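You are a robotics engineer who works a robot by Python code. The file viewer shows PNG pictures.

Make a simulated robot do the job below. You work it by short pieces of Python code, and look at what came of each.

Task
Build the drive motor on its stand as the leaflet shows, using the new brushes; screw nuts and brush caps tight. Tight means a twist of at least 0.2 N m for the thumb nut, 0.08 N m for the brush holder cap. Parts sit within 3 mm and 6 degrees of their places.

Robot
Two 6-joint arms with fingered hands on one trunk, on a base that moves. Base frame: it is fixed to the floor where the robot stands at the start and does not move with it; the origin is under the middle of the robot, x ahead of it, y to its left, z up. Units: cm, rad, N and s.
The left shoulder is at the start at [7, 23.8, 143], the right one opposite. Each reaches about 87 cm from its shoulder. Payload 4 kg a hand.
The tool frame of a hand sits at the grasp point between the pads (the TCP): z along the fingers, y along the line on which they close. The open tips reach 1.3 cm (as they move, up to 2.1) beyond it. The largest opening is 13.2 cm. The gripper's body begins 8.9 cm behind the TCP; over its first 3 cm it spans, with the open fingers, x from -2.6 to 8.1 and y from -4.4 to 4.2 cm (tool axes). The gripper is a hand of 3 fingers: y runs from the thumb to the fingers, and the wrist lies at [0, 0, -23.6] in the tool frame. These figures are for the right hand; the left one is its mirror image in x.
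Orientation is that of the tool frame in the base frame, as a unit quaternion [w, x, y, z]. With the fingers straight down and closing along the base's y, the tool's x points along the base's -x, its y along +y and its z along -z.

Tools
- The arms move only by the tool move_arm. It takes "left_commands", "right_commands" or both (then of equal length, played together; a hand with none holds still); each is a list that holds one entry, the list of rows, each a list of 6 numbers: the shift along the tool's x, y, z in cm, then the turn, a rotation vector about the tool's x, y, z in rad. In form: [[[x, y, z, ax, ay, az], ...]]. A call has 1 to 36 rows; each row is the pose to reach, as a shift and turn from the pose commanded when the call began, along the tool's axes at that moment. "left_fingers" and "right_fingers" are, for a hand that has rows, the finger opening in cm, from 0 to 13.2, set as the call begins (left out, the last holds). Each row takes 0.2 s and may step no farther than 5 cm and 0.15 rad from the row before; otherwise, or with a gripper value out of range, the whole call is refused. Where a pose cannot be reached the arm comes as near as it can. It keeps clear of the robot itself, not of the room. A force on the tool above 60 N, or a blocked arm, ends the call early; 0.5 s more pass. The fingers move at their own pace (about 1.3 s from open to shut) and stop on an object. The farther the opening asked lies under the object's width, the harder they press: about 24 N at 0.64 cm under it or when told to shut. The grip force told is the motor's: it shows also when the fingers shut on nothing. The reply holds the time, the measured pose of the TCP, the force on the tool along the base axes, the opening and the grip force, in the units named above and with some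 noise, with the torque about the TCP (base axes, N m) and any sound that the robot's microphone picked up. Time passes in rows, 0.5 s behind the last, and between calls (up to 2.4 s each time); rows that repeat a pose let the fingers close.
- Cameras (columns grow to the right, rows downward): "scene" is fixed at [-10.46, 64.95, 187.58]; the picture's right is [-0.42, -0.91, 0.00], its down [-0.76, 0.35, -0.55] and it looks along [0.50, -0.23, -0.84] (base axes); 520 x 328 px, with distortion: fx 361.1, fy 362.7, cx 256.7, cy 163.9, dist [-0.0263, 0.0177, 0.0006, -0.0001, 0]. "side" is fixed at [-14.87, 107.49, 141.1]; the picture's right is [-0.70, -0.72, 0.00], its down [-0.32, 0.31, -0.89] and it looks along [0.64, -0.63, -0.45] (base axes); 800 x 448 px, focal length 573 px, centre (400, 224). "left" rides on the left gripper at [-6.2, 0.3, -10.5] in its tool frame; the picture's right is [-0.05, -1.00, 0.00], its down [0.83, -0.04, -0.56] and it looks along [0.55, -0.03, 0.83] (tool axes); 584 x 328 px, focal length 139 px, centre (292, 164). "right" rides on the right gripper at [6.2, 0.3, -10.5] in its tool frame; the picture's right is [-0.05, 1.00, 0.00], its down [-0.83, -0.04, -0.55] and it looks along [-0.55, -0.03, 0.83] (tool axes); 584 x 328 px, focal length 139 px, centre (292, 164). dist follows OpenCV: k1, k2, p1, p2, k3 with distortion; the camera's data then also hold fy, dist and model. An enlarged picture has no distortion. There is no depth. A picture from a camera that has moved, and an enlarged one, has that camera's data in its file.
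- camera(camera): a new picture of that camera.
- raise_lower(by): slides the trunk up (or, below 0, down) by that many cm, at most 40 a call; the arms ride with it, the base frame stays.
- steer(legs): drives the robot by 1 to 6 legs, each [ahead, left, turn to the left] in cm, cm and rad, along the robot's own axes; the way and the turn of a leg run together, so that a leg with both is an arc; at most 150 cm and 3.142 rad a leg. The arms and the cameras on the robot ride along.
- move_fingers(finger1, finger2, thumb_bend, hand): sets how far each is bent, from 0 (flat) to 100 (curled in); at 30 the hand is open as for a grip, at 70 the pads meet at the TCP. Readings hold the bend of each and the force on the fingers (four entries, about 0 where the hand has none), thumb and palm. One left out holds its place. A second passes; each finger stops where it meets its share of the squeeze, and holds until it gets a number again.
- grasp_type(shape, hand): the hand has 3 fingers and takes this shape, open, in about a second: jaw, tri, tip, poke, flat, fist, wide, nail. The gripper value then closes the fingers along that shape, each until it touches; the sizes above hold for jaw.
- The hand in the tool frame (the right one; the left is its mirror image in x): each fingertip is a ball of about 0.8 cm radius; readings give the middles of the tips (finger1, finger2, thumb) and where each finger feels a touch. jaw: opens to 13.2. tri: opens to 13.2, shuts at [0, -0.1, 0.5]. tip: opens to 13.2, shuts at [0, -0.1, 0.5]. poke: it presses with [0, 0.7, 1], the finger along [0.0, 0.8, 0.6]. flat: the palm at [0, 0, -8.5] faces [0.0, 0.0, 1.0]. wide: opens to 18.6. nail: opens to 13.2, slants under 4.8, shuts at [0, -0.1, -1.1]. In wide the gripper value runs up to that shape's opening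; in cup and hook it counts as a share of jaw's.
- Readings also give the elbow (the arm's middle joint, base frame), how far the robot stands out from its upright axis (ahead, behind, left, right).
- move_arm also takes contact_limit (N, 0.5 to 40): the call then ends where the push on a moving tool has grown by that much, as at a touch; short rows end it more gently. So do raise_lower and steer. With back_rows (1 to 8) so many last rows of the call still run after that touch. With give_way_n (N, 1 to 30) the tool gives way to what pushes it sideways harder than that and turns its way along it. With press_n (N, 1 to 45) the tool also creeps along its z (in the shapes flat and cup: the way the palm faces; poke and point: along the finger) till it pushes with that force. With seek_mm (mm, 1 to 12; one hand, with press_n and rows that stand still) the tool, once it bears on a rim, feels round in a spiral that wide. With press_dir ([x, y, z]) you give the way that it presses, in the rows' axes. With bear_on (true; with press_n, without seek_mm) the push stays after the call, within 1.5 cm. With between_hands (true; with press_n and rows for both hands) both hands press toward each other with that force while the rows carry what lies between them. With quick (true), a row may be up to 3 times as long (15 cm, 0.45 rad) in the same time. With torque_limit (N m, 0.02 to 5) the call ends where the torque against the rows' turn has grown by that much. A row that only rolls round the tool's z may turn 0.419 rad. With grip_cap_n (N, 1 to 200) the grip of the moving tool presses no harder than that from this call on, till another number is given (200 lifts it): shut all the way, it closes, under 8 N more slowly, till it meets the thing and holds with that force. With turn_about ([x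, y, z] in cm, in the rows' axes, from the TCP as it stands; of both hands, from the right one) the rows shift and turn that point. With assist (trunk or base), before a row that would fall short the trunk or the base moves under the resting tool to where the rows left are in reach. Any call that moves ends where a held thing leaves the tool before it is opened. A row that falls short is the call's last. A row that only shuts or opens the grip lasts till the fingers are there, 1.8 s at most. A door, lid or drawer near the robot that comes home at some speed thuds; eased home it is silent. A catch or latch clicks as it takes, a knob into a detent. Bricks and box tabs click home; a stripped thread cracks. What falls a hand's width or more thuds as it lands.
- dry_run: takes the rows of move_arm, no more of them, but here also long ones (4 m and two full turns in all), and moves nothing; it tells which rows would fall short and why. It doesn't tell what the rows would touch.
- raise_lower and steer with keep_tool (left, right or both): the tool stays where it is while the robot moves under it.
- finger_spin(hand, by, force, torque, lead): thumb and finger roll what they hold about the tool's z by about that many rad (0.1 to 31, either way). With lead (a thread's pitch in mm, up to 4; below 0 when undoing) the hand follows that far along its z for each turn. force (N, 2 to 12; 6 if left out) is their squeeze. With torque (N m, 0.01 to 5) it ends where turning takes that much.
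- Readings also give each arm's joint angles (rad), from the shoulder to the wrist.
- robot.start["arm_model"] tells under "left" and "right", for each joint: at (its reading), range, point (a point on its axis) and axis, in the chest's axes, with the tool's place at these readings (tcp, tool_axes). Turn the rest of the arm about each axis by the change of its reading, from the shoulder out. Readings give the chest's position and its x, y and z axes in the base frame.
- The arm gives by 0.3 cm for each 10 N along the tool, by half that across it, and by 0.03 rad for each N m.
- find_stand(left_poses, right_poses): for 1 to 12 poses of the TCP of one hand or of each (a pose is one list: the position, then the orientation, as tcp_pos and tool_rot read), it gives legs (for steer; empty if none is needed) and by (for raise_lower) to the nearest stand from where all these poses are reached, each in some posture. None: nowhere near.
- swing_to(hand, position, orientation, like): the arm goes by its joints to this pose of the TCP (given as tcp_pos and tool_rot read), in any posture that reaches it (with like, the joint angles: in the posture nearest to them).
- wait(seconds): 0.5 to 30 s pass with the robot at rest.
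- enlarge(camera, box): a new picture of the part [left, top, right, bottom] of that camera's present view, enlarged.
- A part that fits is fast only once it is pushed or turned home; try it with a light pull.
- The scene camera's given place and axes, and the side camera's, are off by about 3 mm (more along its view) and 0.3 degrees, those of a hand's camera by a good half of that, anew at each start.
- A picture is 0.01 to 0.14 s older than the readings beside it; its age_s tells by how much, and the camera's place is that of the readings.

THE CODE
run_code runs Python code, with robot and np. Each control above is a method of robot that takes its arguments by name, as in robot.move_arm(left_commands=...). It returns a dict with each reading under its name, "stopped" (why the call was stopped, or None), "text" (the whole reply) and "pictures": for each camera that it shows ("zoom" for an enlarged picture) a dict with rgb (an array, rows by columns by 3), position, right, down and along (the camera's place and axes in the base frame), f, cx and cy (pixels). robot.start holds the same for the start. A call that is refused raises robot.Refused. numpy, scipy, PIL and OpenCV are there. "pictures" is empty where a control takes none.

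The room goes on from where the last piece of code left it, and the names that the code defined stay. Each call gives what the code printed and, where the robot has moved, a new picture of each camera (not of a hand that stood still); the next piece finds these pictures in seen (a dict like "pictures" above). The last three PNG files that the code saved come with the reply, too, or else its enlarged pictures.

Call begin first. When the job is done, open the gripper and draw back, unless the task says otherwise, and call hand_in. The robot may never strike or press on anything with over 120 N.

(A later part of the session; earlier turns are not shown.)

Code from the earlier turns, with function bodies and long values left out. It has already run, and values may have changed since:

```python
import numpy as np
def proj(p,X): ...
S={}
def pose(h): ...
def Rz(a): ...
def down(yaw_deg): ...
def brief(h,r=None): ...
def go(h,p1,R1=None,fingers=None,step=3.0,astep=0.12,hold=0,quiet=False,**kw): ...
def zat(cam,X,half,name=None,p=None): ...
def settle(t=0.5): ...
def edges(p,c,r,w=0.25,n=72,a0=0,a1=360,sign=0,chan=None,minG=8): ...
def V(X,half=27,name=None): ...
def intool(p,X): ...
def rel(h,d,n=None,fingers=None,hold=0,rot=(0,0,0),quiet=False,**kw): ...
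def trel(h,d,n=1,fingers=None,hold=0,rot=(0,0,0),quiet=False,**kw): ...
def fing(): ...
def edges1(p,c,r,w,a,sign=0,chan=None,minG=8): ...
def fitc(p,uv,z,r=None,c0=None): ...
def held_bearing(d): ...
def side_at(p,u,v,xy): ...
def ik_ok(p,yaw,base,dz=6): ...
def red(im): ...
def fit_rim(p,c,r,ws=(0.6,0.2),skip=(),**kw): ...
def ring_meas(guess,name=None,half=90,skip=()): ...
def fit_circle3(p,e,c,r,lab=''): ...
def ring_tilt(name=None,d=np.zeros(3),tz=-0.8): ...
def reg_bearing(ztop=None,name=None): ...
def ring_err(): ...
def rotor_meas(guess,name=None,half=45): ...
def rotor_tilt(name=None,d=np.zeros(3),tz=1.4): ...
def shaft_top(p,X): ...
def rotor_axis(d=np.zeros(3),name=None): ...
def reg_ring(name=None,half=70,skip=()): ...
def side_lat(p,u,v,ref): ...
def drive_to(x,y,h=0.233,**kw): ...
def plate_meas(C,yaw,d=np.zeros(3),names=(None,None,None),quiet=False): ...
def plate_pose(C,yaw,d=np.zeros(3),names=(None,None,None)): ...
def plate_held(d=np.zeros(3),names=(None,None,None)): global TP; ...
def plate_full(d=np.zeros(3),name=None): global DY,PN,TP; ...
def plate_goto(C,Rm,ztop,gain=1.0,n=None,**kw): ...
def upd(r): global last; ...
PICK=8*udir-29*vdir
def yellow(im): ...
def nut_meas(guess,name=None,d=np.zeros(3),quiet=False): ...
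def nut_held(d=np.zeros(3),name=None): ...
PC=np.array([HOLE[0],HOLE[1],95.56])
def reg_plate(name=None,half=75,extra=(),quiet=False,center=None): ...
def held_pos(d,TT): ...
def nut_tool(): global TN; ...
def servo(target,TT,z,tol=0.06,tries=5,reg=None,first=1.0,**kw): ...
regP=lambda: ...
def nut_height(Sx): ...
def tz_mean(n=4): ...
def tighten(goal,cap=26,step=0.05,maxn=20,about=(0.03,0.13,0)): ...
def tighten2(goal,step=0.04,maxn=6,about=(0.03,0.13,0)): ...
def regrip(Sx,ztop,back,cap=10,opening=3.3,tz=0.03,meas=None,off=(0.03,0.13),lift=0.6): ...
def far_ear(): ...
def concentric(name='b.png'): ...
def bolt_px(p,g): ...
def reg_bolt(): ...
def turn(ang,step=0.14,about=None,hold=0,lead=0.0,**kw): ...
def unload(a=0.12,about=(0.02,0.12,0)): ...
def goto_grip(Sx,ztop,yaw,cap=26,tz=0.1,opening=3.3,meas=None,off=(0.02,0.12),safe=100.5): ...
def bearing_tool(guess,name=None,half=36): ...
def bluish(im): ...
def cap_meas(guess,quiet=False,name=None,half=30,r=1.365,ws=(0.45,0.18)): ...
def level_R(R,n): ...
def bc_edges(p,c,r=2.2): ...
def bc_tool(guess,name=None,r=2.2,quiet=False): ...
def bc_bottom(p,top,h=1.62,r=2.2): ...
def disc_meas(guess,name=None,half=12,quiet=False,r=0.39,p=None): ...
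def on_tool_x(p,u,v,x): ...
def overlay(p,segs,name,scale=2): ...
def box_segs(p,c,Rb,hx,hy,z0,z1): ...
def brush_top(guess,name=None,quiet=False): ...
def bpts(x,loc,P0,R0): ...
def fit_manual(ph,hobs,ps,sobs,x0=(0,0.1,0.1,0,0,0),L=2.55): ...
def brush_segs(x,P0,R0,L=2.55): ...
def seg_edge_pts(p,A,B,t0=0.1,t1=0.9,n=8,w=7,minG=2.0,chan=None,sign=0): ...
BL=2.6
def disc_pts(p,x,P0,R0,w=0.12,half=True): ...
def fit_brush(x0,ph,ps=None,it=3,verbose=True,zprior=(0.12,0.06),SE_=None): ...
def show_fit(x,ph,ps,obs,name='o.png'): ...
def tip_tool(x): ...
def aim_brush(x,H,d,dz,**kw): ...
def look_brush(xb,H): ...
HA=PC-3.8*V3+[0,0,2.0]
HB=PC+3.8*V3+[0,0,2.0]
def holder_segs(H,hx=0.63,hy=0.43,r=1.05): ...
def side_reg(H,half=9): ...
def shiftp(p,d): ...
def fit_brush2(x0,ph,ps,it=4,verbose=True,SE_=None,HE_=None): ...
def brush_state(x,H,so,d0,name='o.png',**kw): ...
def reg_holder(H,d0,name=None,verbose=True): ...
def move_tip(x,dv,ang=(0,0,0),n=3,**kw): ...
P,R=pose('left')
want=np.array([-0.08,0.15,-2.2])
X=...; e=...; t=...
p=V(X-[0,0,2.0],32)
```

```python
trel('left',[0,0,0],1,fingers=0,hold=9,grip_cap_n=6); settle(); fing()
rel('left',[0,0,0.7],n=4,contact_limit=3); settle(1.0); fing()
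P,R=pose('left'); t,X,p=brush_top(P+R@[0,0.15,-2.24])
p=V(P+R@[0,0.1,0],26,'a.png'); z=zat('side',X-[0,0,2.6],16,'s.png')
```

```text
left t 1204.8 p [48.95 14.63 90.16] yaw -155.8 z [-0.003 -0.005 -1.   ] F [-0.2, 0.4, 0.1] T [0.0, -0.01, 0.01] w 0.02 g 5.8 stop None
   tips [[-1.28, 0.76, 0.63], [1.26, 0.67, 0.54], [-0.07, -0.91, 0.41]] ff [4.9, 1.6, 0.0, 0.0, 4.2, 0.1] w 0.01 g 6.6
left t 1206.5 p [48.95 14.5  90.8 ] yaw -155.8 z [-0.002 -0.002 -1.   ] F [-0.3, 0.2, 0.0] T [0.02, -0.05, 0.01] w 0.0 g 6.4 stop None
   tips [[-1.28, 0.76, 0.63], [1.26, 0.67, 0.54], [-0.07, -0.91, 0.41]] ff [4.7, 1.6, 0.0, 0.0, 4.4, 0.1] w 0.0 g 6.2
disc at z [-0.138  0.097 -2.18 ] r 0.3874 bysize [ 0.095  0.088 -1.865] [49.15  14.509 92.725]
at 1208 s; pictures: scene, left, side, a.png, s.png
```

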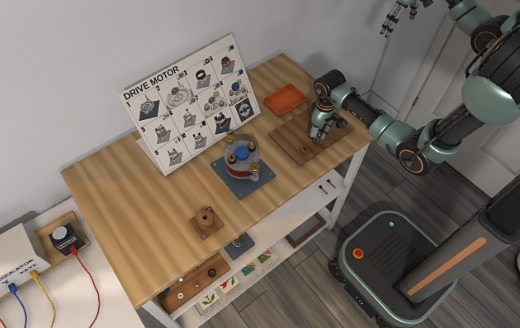

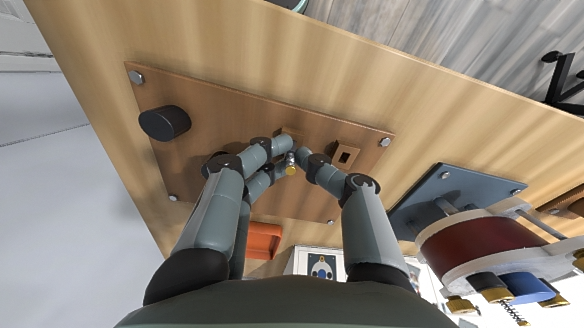

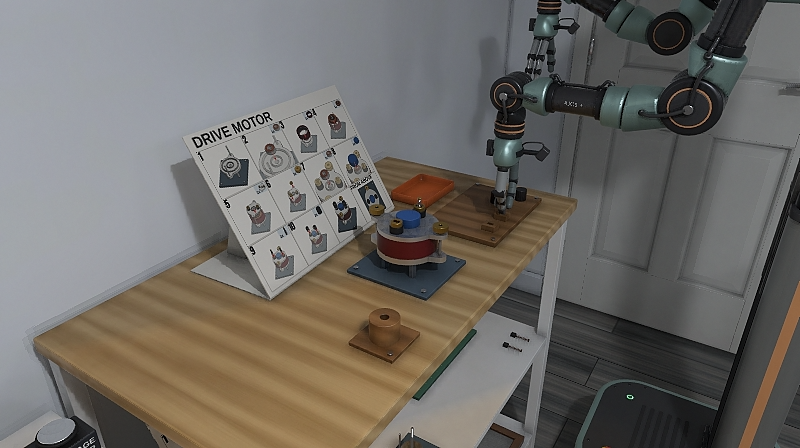

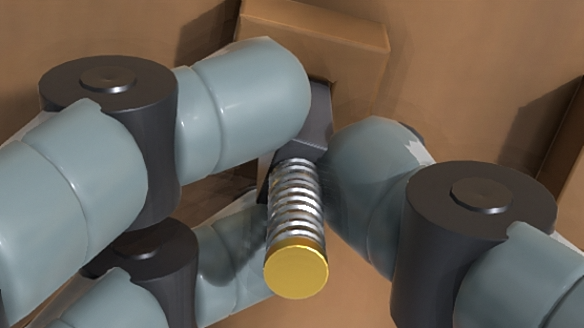

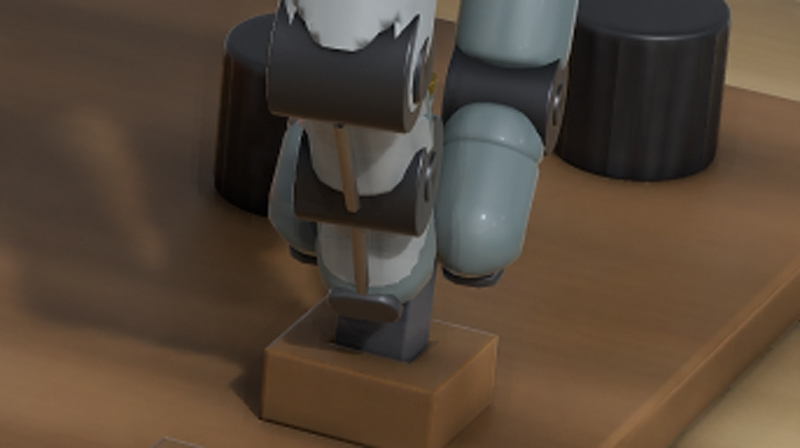

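```python
rel('left',[0,0,0.8],n=5,contact_limit=3); settle(1.0); fing()
Rk=down(-153.5)
rel('left',[0,0,5.0],n=6,quiet=True)
go('left',[49.0,24.0,102.5],Rk,step=1.2,quiet=True)
go('left',[48.0,36.0,103.2],Rk,step=1.2,quiet=True)
go('left',[HB[0]-0.1,HB[1]+0.1,103.0],Rk,step=1.0,quiet=True)
go('left',[HB[0]-0.1,HB[1]+0.1,101.3],Rk,step=0.6); settle(); fing()
soB,q,er,n=side_reg(HB,14); print(soB,er,n); overlay(q,holder_segs(HB),'a.png',1)
d=reg_holder(HB,[0.1,-0.03,0.03],'h.png')
P,R=pose('left'); p=V(P+R@[0,0.1,0],30,'b.png')
```

```text
left t 1208.8 p [48.85 14.68 91.86] yaw -155.8 z [-0.002 -0.002 -1.   ] F [-0.3, 1.4, 0.8] T [0.0, 0.01, 0.02] w 0.03 g 6.3 stop None
   tips [[-1.28, 0.76, 0.63], [1.26, 0.67, 0.54], [-0.03, -0.89, 0.32]] ff [5.6, 1.4, 0.1, 0.0, 5.5, 0.1] w 0.03 g 6.1
left t 1220.9 p [ 48.9   46.18 101.3 ] yaw -153.4 z [-0.003  0.005 -1.   ] F [-0.1, 0.2, -0.1] T [0.0, 0.02, 0.0] w 0.04 g 5.9 stop None
   tips [[-1.19, 0.8, 0.57], [1.26, 0.67, 0.54], [-0.03, -0.89, 0.32]] ff [5.7, 1.6, 0.0, 0.0, 5.5, 0.0] w 0.04 g 6.1
[-0.032  0.048  0.146] 0.01564041481514633 45
  regHolder [ 0.043 -0.021  0.03 ] res 0.2 8 23
at 1221 s; pictures: scene, left, side, a.png, h.png, b.png
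```

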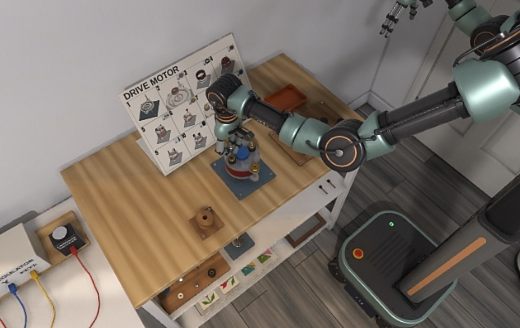

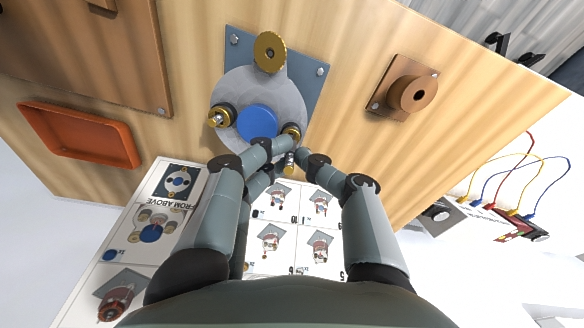

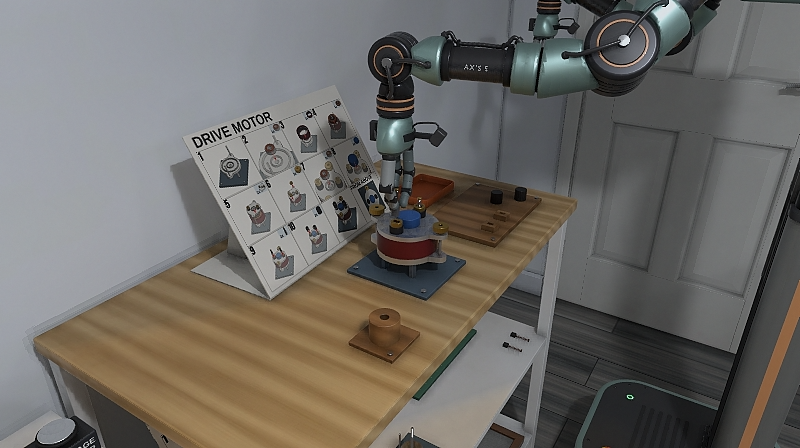

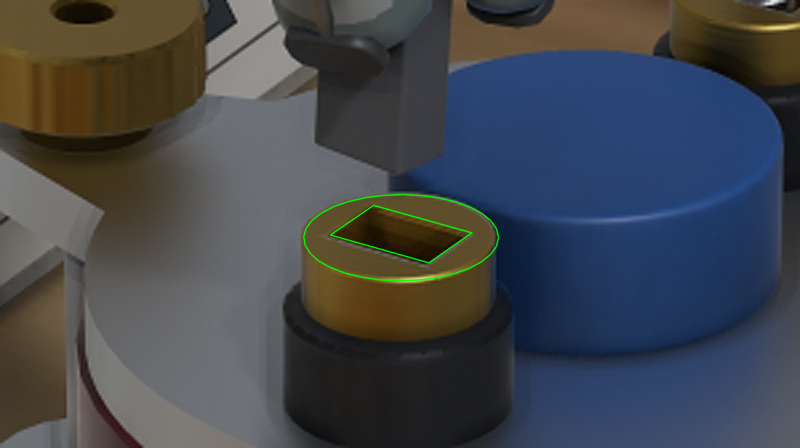

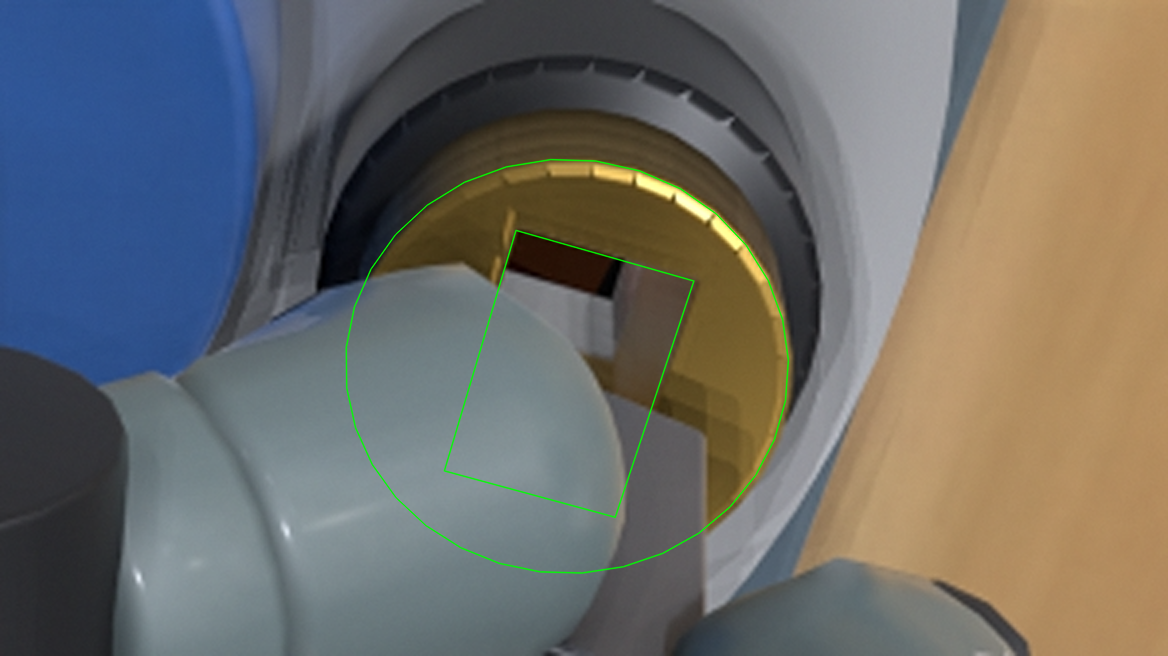

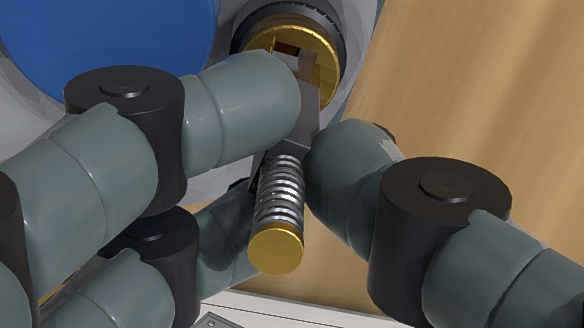

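```python
soB=soB+0.02*np.array([-0.7,-0.72,0])
HE3=[((-.6,.4,0),(-.6,-.4,0),0.35,0.85),((-.6,.4,BL),(-.6,-.4,BL),0.58,0.92),((-.6,-.4,0),(-.6,-.4,BL),0.35,0.92)]
x0=np.r_[-0.03,0.1,0.1,np.radians([1.0,-1.0,20]),0,0]
xb,e,ang,d=brush_state(x0,HB,soB,d,HE_=HE3)
```

```text
regHolder [ 0.043 -0.027  0.03 ] res 0.38 8 23
brush c [0.009 0.171 0.28 ] rot [ 1.836  0.721 22.5  ] dims [0.588 0.387 0.405 0.404] res 0.3 92 tip tool [0.057 0.097 2.878]
  tip-slot u,v,z [0.184 0.067 0.984] angles [2.202 0.439 9.113]
at 1221 s; pictures: h.png, o.png
```

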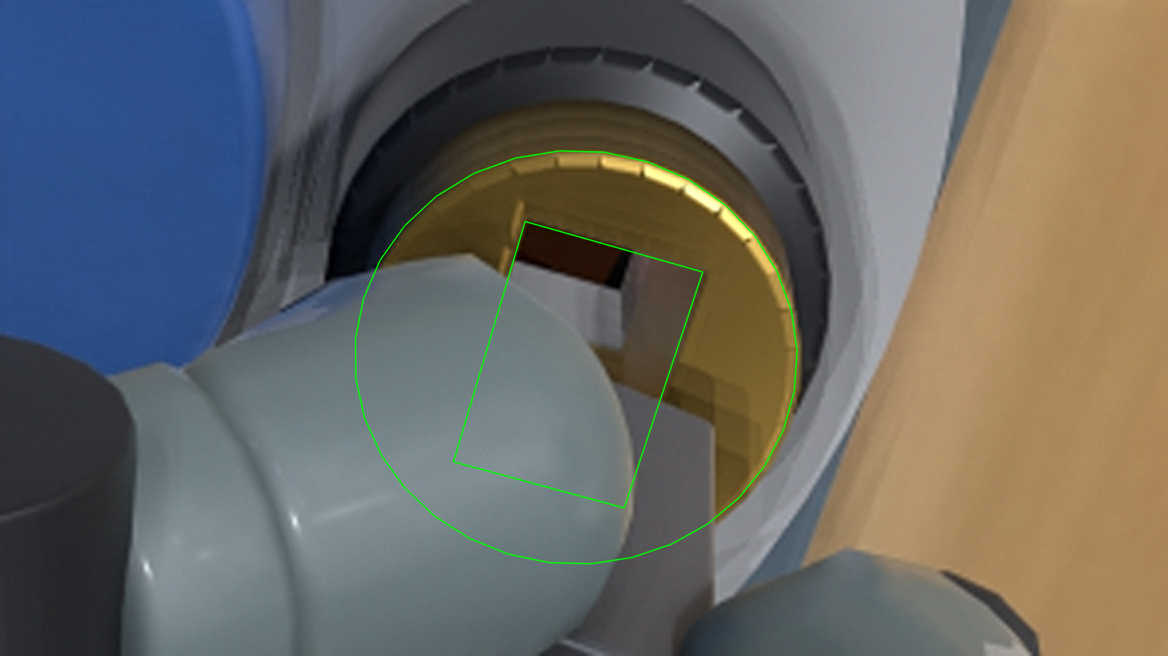

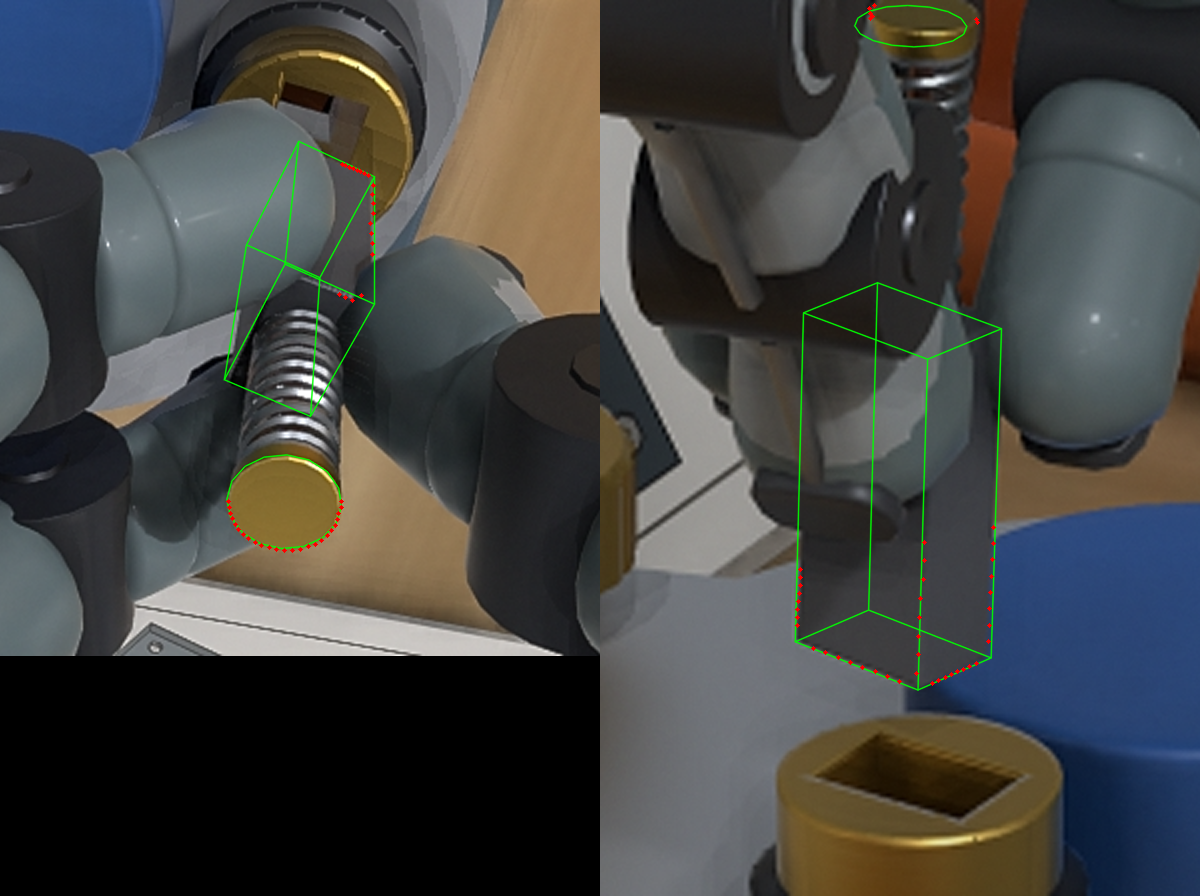

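```python
move_tip(xb,-np.array([e[0],e[1],e[2]-0.35]),(-2.0,-0.4,-8.6),n=5,contact_limit=2.5); settle(); brief('left'); fing()
xb,e,ang,d=brush_state(xb,HB,soB,d,HE_=HE3)
```

```text
left t 1223.4 p [ 48.82  46.21 100.64] yaw -145.0 z [-0.003 -0.03  -1.   ] F [0.1, -0.2, -0.2] T [-0.01, -0.02, 0.01] w 0.0 g 5.8 stop None
   tips [[-1.19, 0.8, 0.57], [1.26, 0.67, 0.54], [0.07, -0.93, 0.42]] ff [5.3, 1.5, 0.0, 0.0, 4.9, 0.0] w 0.0 g 5.8
  regHolder [ 0.005 -0.102  0.03 ] res 0.81 8 19
brush c [-0.027  0.135  0.248] rot [-0.368  0.898 22.603] dims [0.582 0.394 0.401 0.412] res 0.23 87 tip tool [0.009 0.159 2.848]
  tip-slot u,v,z [ 0.052 -0.061  0.313] angles [-1.87   0.38   0.836]
at 1223 s; pictures: scene, left, side, h.png, o.png
```

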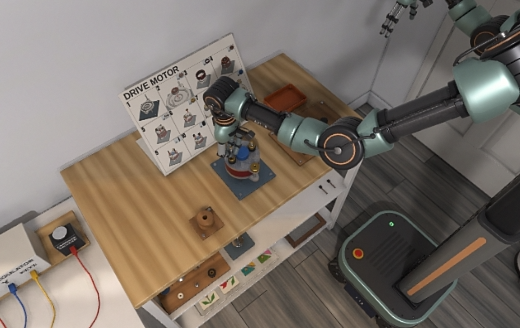

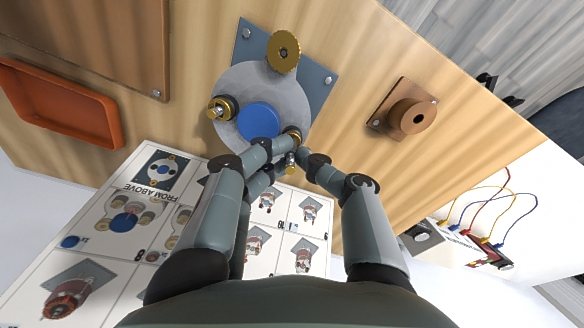

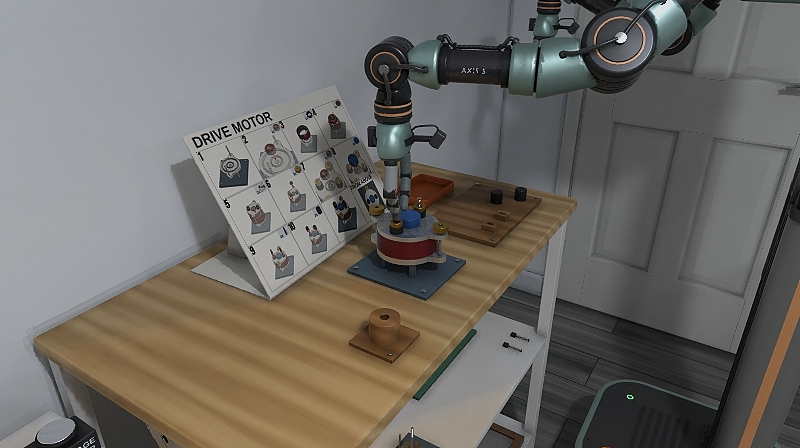

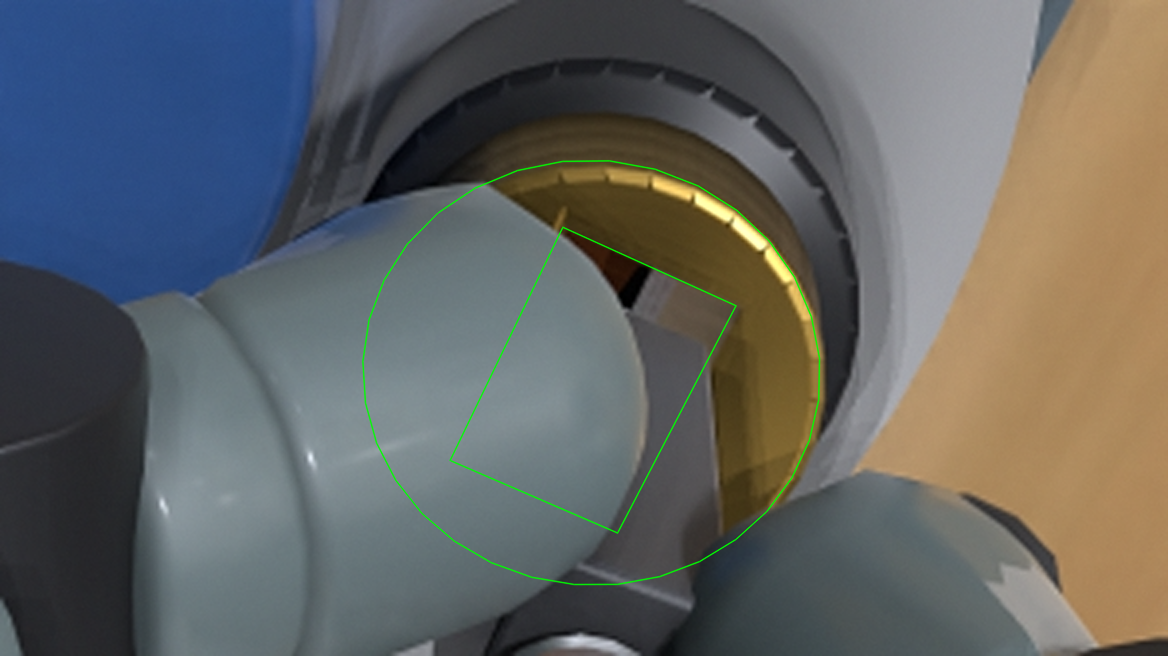

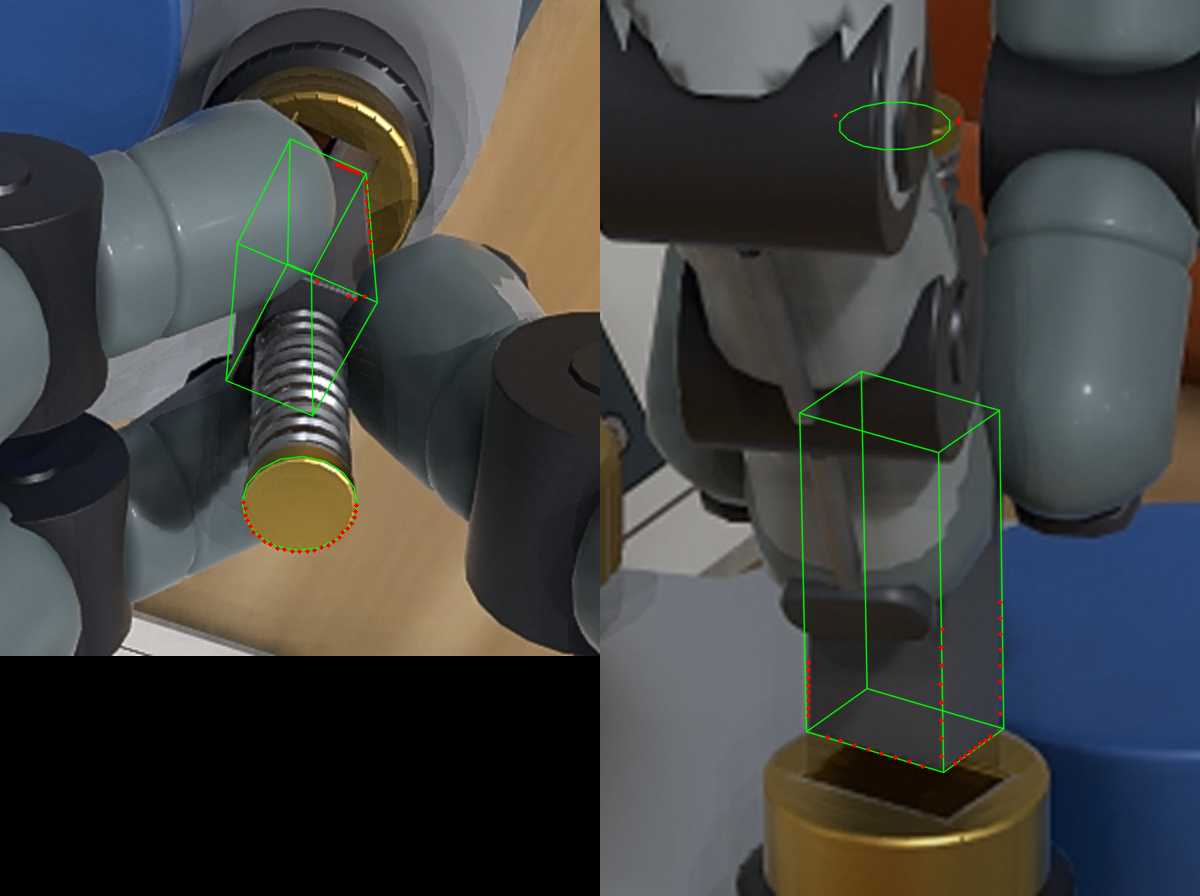

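```python
for i in range(3):
    move_tip(xb,-0.8*np.array([e[0],e[1],0])+[0,0,(0.22-e[2]) if abs(e[2]-0.22)>0.08 else 0],(-0.6*ang[0] if abs(ang[0])>1 else 0,0,0),n=2,contact_limit=2.5); settle()
    xb,e,ang,d=brush_state(xb,HB,soB,d,name=None,HE_=HE3)
    if np.hypot(*e[:2])<0.05 or e[2]<0.08: break
r=move_tip(xb,[-0.5*e[0],-0.5*e[1],-e[2]-0.4],n=7,contact_limit=2.0); brief('left'); settle(); fing()
P,R=pose('left'); p=V(P+R@[0,0.1,1.0],22,'a.png'); z=zat('side',HB+[0,0,1.5],16,'s.png')
```

```text
regHolder [ 0.044 -0.045  0.03 ] res 0.68 8 15
brush c [0.016 0.135 0.312] rot [-0.404  0.561 23.031] dims [0.584 0.393 0.398 0.405] res 0.28 88 tip tool [0.037 0.157 2.912]
  tip-slot u,v,z [ 0.062 -0.079  0.222] angles [-1.046  0.093  1.213]
  regHolder [ 0.044 -0.01   0.03 ] res 0.99 5 15
brush c [0.013 0.134 0.308] rot [-0.488 -0.005 23.178] dims [0.593 0.387 0.385 0.4  ] res 0.19 89 tip tool [0.008 0.155 2.907]
  tip-slot u,v,z [-0.054  0.03   0.121] angles [-0.494 -0.435  1.474]
  regHolder [ 0.024 -0.005  0.03 ] res 0.31 8 16
brush c [-0.016  0.147  0.217] rot [ 2.254  0.444 22.989] dims [0.583 0.393 0.396 0.409] res 0.24 89 tip tool [0.024 0.052 2.815]
  tip-slot u,v,z [0.018 0.144 0.341] angles [ 2.256 -0.48   1.321]
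left t 1229.1 p [48.78 46.2  99.99] yaw -145.1 z [-0.009 -0.005 -1.   ] F [0.3, 0.0, 0.6] T [-0.02, 0.01, 0.01] w 0.15 g 5.5 stop None
   tips [[-1.19, 0.8, 0.57], [1.26, 0.67, 0.54], [-0.07, -0.81, 0.3]] ff [5.8, 1.4, 0.0, 0.0, 5.3, 0.0] w 0.15 g 6.2
at 1230 s; pictures: scene, left, side, a.png, s.png
```

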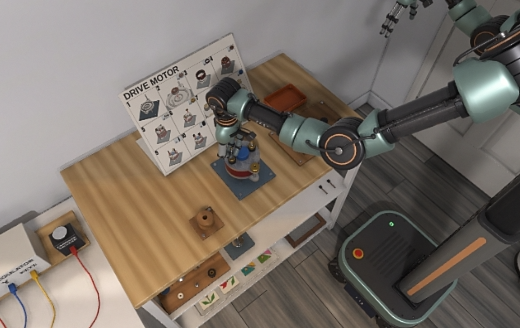

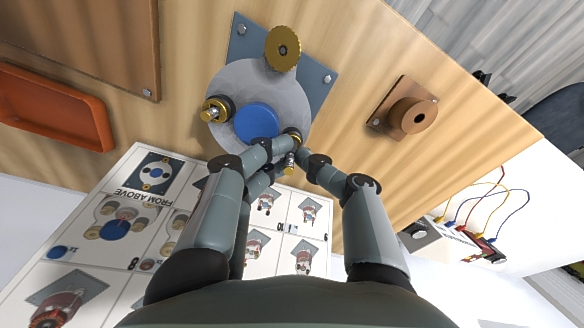

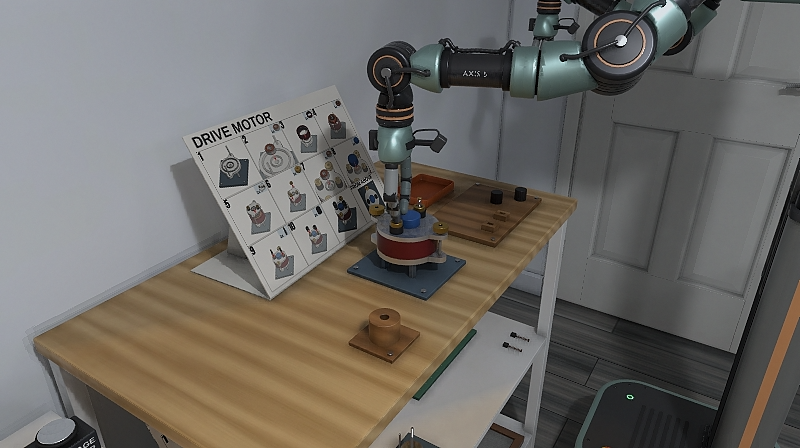

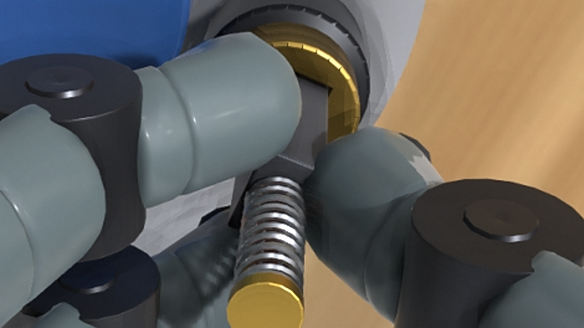

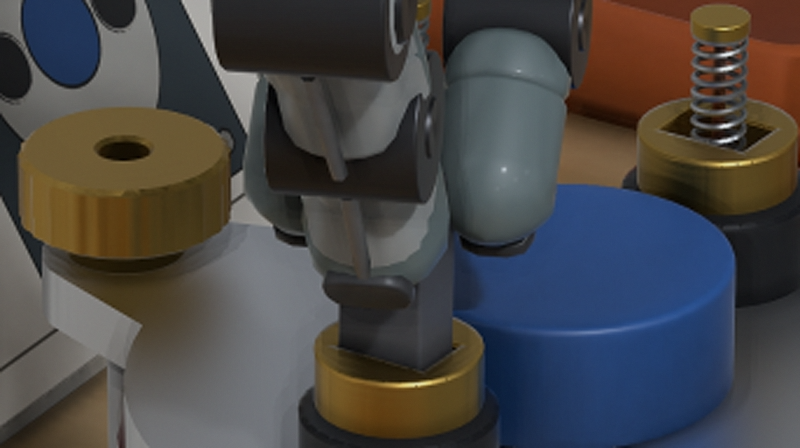

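```python
r=move_tip(xb,[0,0,-0.85],(-1.0,0,0),n=7,contact_limit=2.5); brief('left'); settle(); fing()
P,R=pose('left'); p=V(P+R@[0,0.1,0.4],24,'a.png'); z=zat('side',HB+[0,0,1.5],16,'s.png')
```

```text
left t 1231.5 p [48.83 46.14 99.15] yaw -145.1 z [-0.008 -0.015 -1.   ] F [-0.1, 0.4, 0.9] T [0.02, -0.01, 0.01] w 0.15 g 6.1 stop None
   tips [[-1.19, 0.8, 0.57], [1.26, 0.67, 0.54], [-0.07, -0.81, 0.3]] ff [5.9, 1.5, 0.1, 0.0, 5.3, 0.0] w 0.15 g 6.4
at 1232 s; pictures: scene, left, side, a.png, s.png
```

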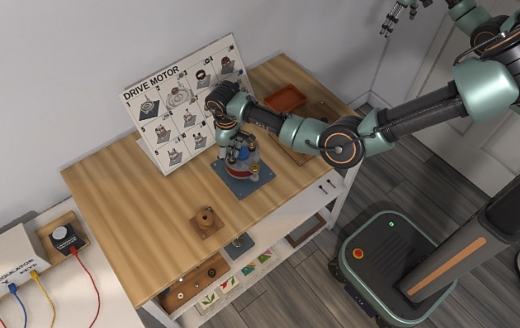

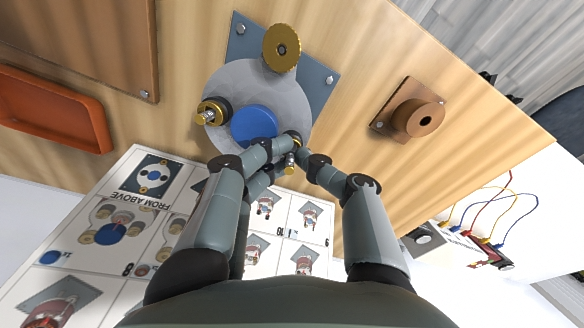

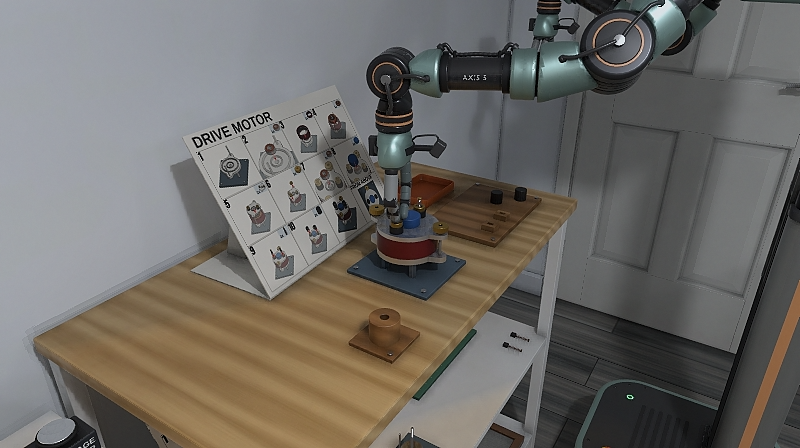

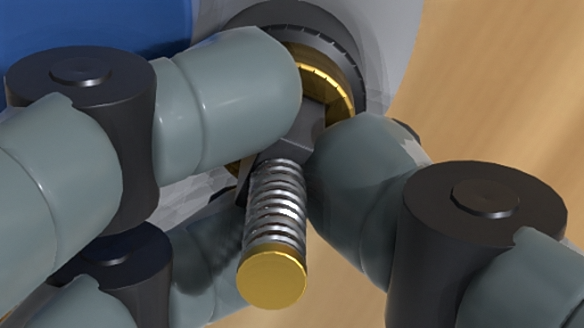

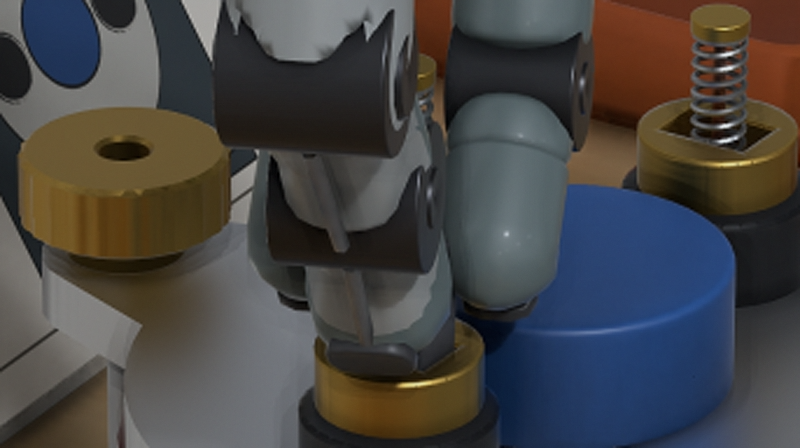

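```python
trel('left',[0,0,0],1,fingers=2.4,hold=5); settle()
rel('left',[0,0,4.0],n=5); settle()
z=zat('side',PC+[0,0,2.3],24,'s.png'); p=V(PC+[0,0,2],50,'a.png')
q=shiftp(z,soB)
for H in (HA,HB):
    print([ (h,np.round(proj(q,H+[0,0,h])[0])) for h in (0,1.5,1.7,1.9)])
```

```text
left t 1234.2 p [48.81 46.13 99.12] yaw -145.1 z [-0.007 -0.017 -1.   ] F [-0.5, 0.3, 0.4] T [0.02, -0.02, 0.0] w 2.45 g 0.0 stop None
left t 1236.0 p [ 48.87  46.14 103.01] yaw -145.1 z [-0.008 -0.015 -1.   ] F [-0.1, -0.1, -0.2] T [-0.01, 0.0, 0.02] w 2.45 g 0.0 stop None
[(0, array([501., 173.])), (1.5, array([502., 103.])), (1.7, array([503.,  93.])), (1.9, array([503.,  84.]))]
[(0, array([291., 318.])), (1.5, array([291., 245.])), (1.7, array([291., 235.])), (1.9, array([291., 225.]))]
at 1237 s; pictures: scene, left, side, s.png, a.png
```

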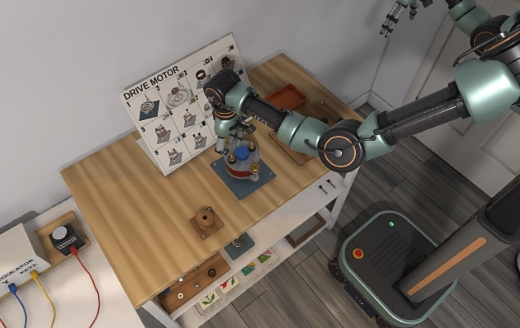

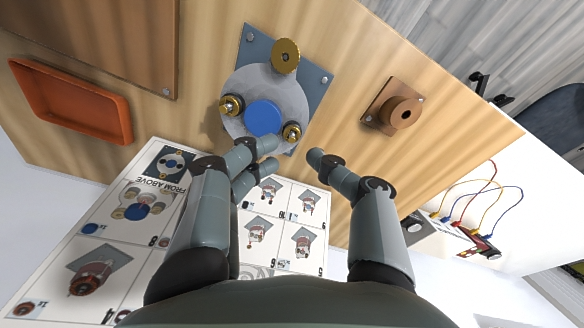

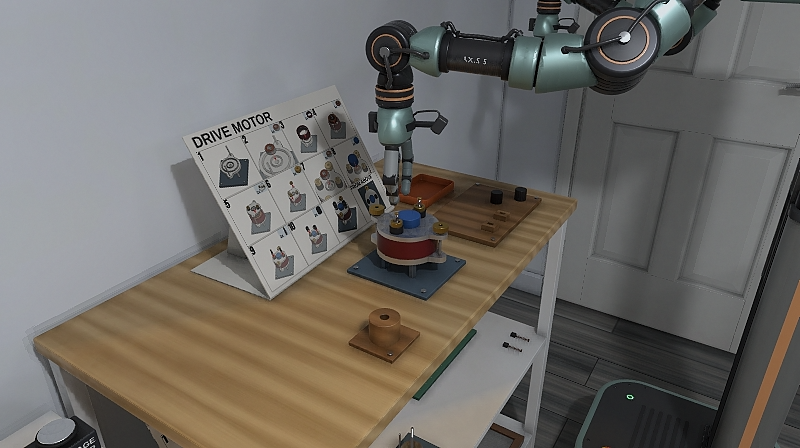

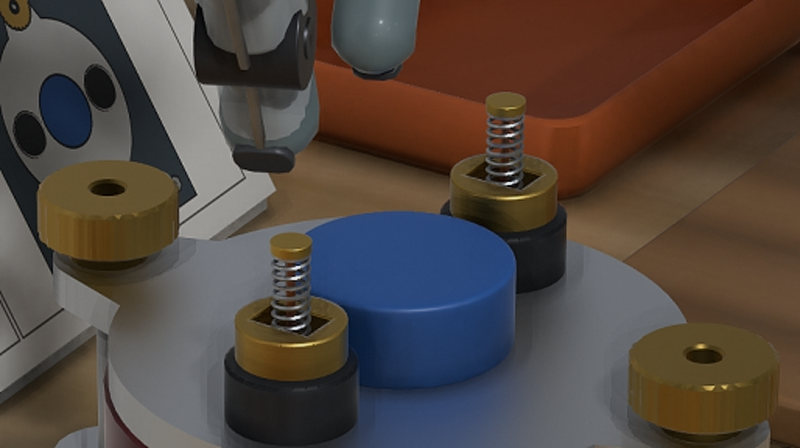

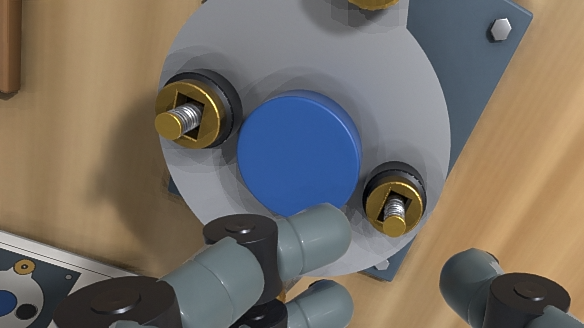

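```python
go('left',[51.0,22.0,103.0],down(-166.7),fingers=3.8,step=2.5,quiet=True)
drive_to(*PICK[:2]); settle(); brief('left')
go('left',[54.93,8.5,97.0],down(-166.7),step=2.0,quiet=True)
go('left',[54.93,8.5,92.5],down(-166.7),step=2.0); settle(); print(S['left_joint angles'])
t,X,p=cap_meas([54.93,8.5,89.9],name='c1.png')
```

```text
base [14.36, -26.61, 0.237] None
left t 1241.8 p [ 55.31  12.32 103.18] yaw -166.8 z [ 0.001 -0.006 -1.   ] F [0.2, 0.5, -0.4] T [-0.02, 0.02, -0.01] w 3.82 g 0.1 stop None
left t 1244.4 p [54.83  8.63 92.72] yaw -166.4 z [ 0.  0. -1.] F [-0.2, 0.4, -0.1] T [0.0, 0.01, 0.0] w 3.82 g 0.1 stop None
[0.173, 0.021, 0.0, 1.449, 0.021, -1.618, -1.569]
cap fit [54.915  8.574  1.354] er 0.0061 n 72 bysize [54.965  8.589 89.791] tool [ 0.083 -0.058  2.924]
at 1245 s; pictures: scene, right, left, side, c1.png
```

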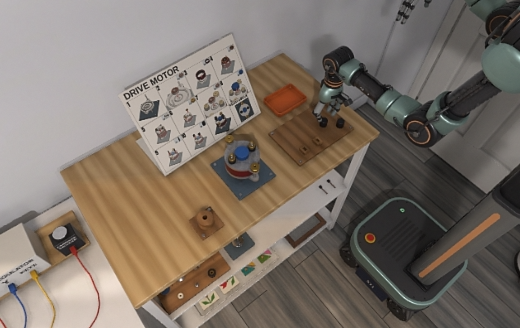

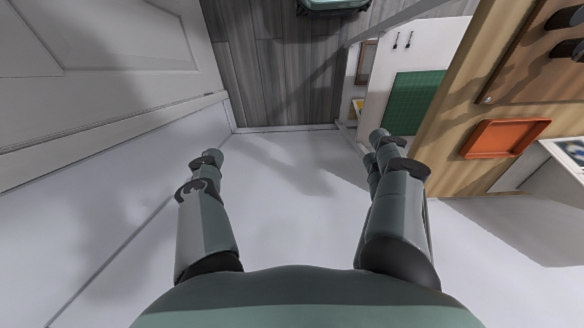

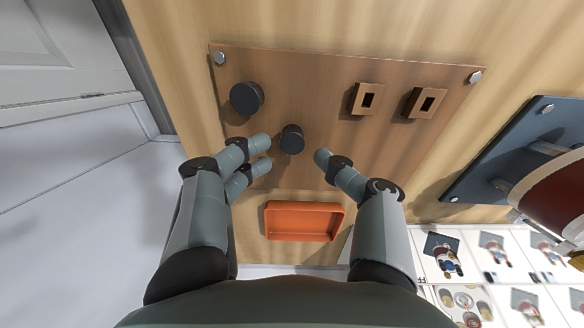

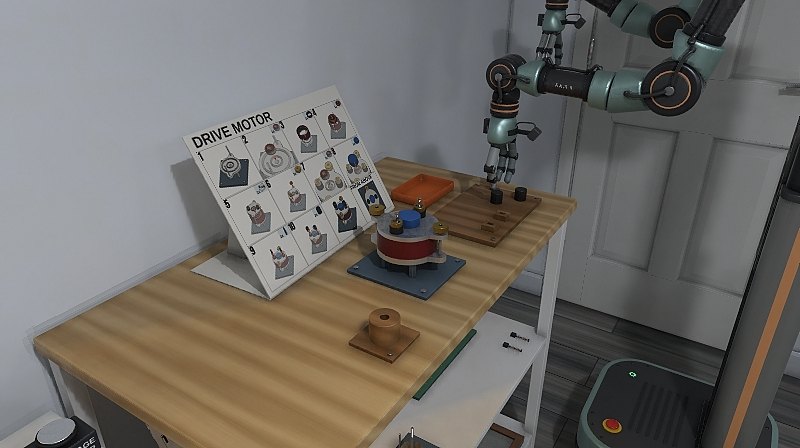

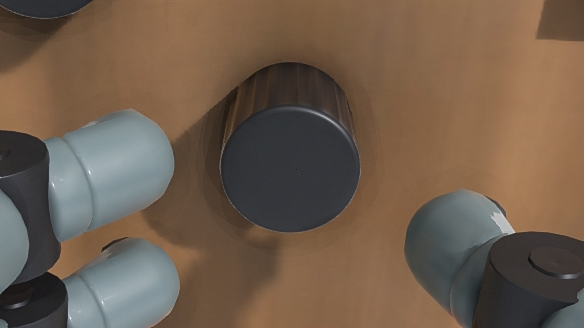

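```python
want=np.array([0.0,0.12,-0.15])
t=intool(p,np.array([54.915,8.574,89.9])); trel('left',t-want,6,contact_limit=3); settle()
for i in range(5):
    t,X,p=cap_meas([54.92,8.57,89.9],name='c1.png'); e=t-want; print(e)
    if np.hypot(*e[:2])<0.1 and abs(e[2])<0.12: break
    trel('left',e*0.8,2,quiet=True,contact_limit=3); settle()
trel('left',[0,0,0],1,fingers=0,hold=7,grip_cap_n=12); settle(); fing()
t,X,p=cap_meas(X,name='c1.png'); TC=t.copy()
rel('left',[0,0,2.0],n=4); settle(); fing()
P,R=pose('left'); t,X,p=cap_meas(P+R@TC,name='c2.png'); z=zat('side',X-[0,0,1],18,'s.png')
```

```text
left t 1246.5 p [55.    8.71 89.61] yaw -166.6 z [ 0.  0. -1.] F [0.1, -0.3, -0.1] T [0.0, -0.01, -0.01] w 3.82 g 0.0 stop None
cap fit [54.931  8.551  1.351] er 0.0059 n 72 bysize [54.995  8.569 89.792] tool [ 0.006  0.113 -0.077]
[ 0.006 -0.007  0.073]
left t 1249.4 p [54.98  8.7  89.62] yaw -166.4 z [ 0.002  0.    -1.   ] F [0.2, 0.1, 0.3] T [0.02, 0.03, -0.02] w 1.85 g 12.5 stop None
   tips [[-1.23, 1.6, 0.53], [1.19, 1.59, 0.53], [-0.06, -1.92, 0.34]] ff [5.4, 6.2, 0.1, 0.0, 11.0, 0.1] w 1.85 g 12.0
cap fit [55.084  8.676  1.365] er 0.0093 n 58 bysize [55.083  8.676 89.794] tool [ 0.118  0.024 -0.079]
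left t 1251.0 p [55.    8.64 91.72] yaw -166.4 z [ 0.002  0.    -1.   ] F [0.1, -0.1, 0.3] T [-0.03, 0.02, 0.0] w 1.85 g 11.9 stop None
   tips [[-1.23, 1.6, 0.53], [1.19, 1.59, 0.53], [-0.06, -1.92, 0.34]] ff [5.4, 6.2, 0.1, 0.0, 11.0, 0.0] w 1.85 g 11.8
cap fit [55.106  8.611  1.362] er 0.0086 n 63 bysize [55.117  8.615 91.75 ] tool [ 0.113  0.028 -0.088]
at 1252 s; pictures: scene, left, side, c1.png, c2.png, s.png
```

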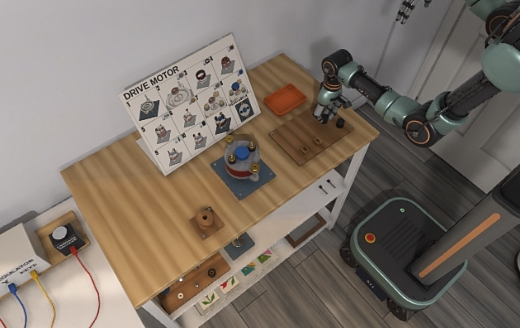

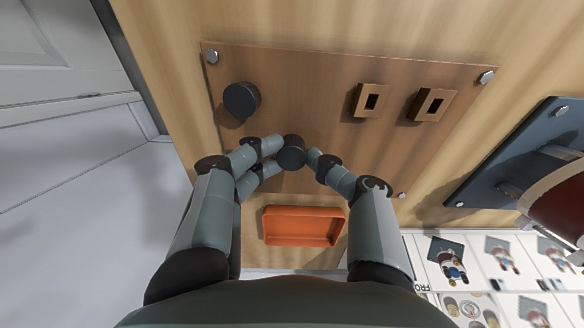

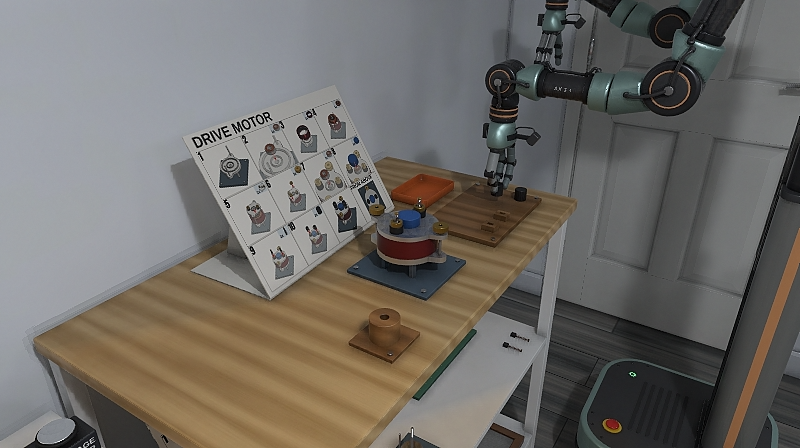

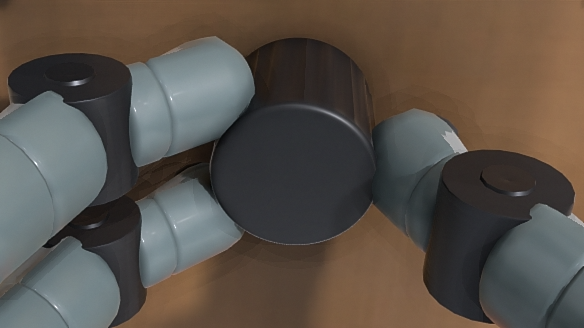

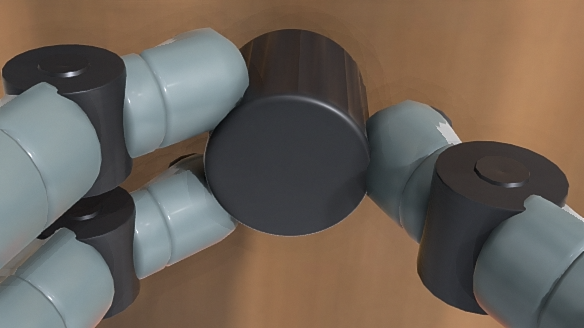

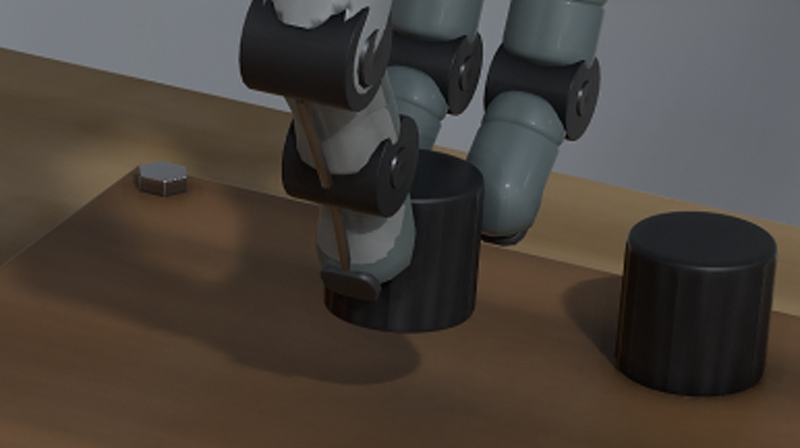

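```python
gray=lambda im: im.mean(2)
def cap_arcs(p,top,h=2.5,rt=1.39,rb=1.40,span=50,ws=(0.35,0.12),axis=None):
    top=np.array(top,float); v=p['position']-top; a=np.degrees(np.arctan2(v[1],v[0])); out=[]
    for c,a0,r in ((top-[0,0,0.06],a+180,rt),(top-[0,0,h],a,rb)):
        c=c.copy()
        for w in ws:
            e=edges(p,c,r,w,n=40,a0=a0-span,a1=a0+span,sign=0,minG=10); f,er=fitc(p,e,c[2],r=r,c0=c); c[:2]=f[:2]
        out.append((c,er,len(e)))
    return out
C2=np.array([52.13,3.30,89.85]); t2,X2,p2=cap_meas(C2); o=cap_arcs(p2,[X2[0],X2[1],X2[2]]); print(X2,o)
o=cap_arcs(p,X); print(X,o,[intool(p,c) for c,_,_ in o])
```

```text
cap fit [52.201  3.281  1.357] er 0.0048 n 72 bysize [52.221  3.26  89.777] tool [-3.956  4.56   1.878]
[52.221  3.26  89.777] [(array([52.214,  3.27 , 89.717]), np.float64(0.003411231217673283), 40), (array([52.247,  3.222, 87.277]), np.float64(0.0032099923911449446), 40)]
[55.117  8.615 91.75 ] [(array([55.108,  8.626, 91.69 ]), np.float64(0.00440918931103762), 40), (array([55.114,  8.662, 89.25 ]), np.float64(0.0033476391171093356), 38)] [array([ 0.107,  0.016, -0.028]), array([ 0.12 , -0.016,  2.412])]
at 1252 s; pictures: 2450_zoom.png
```

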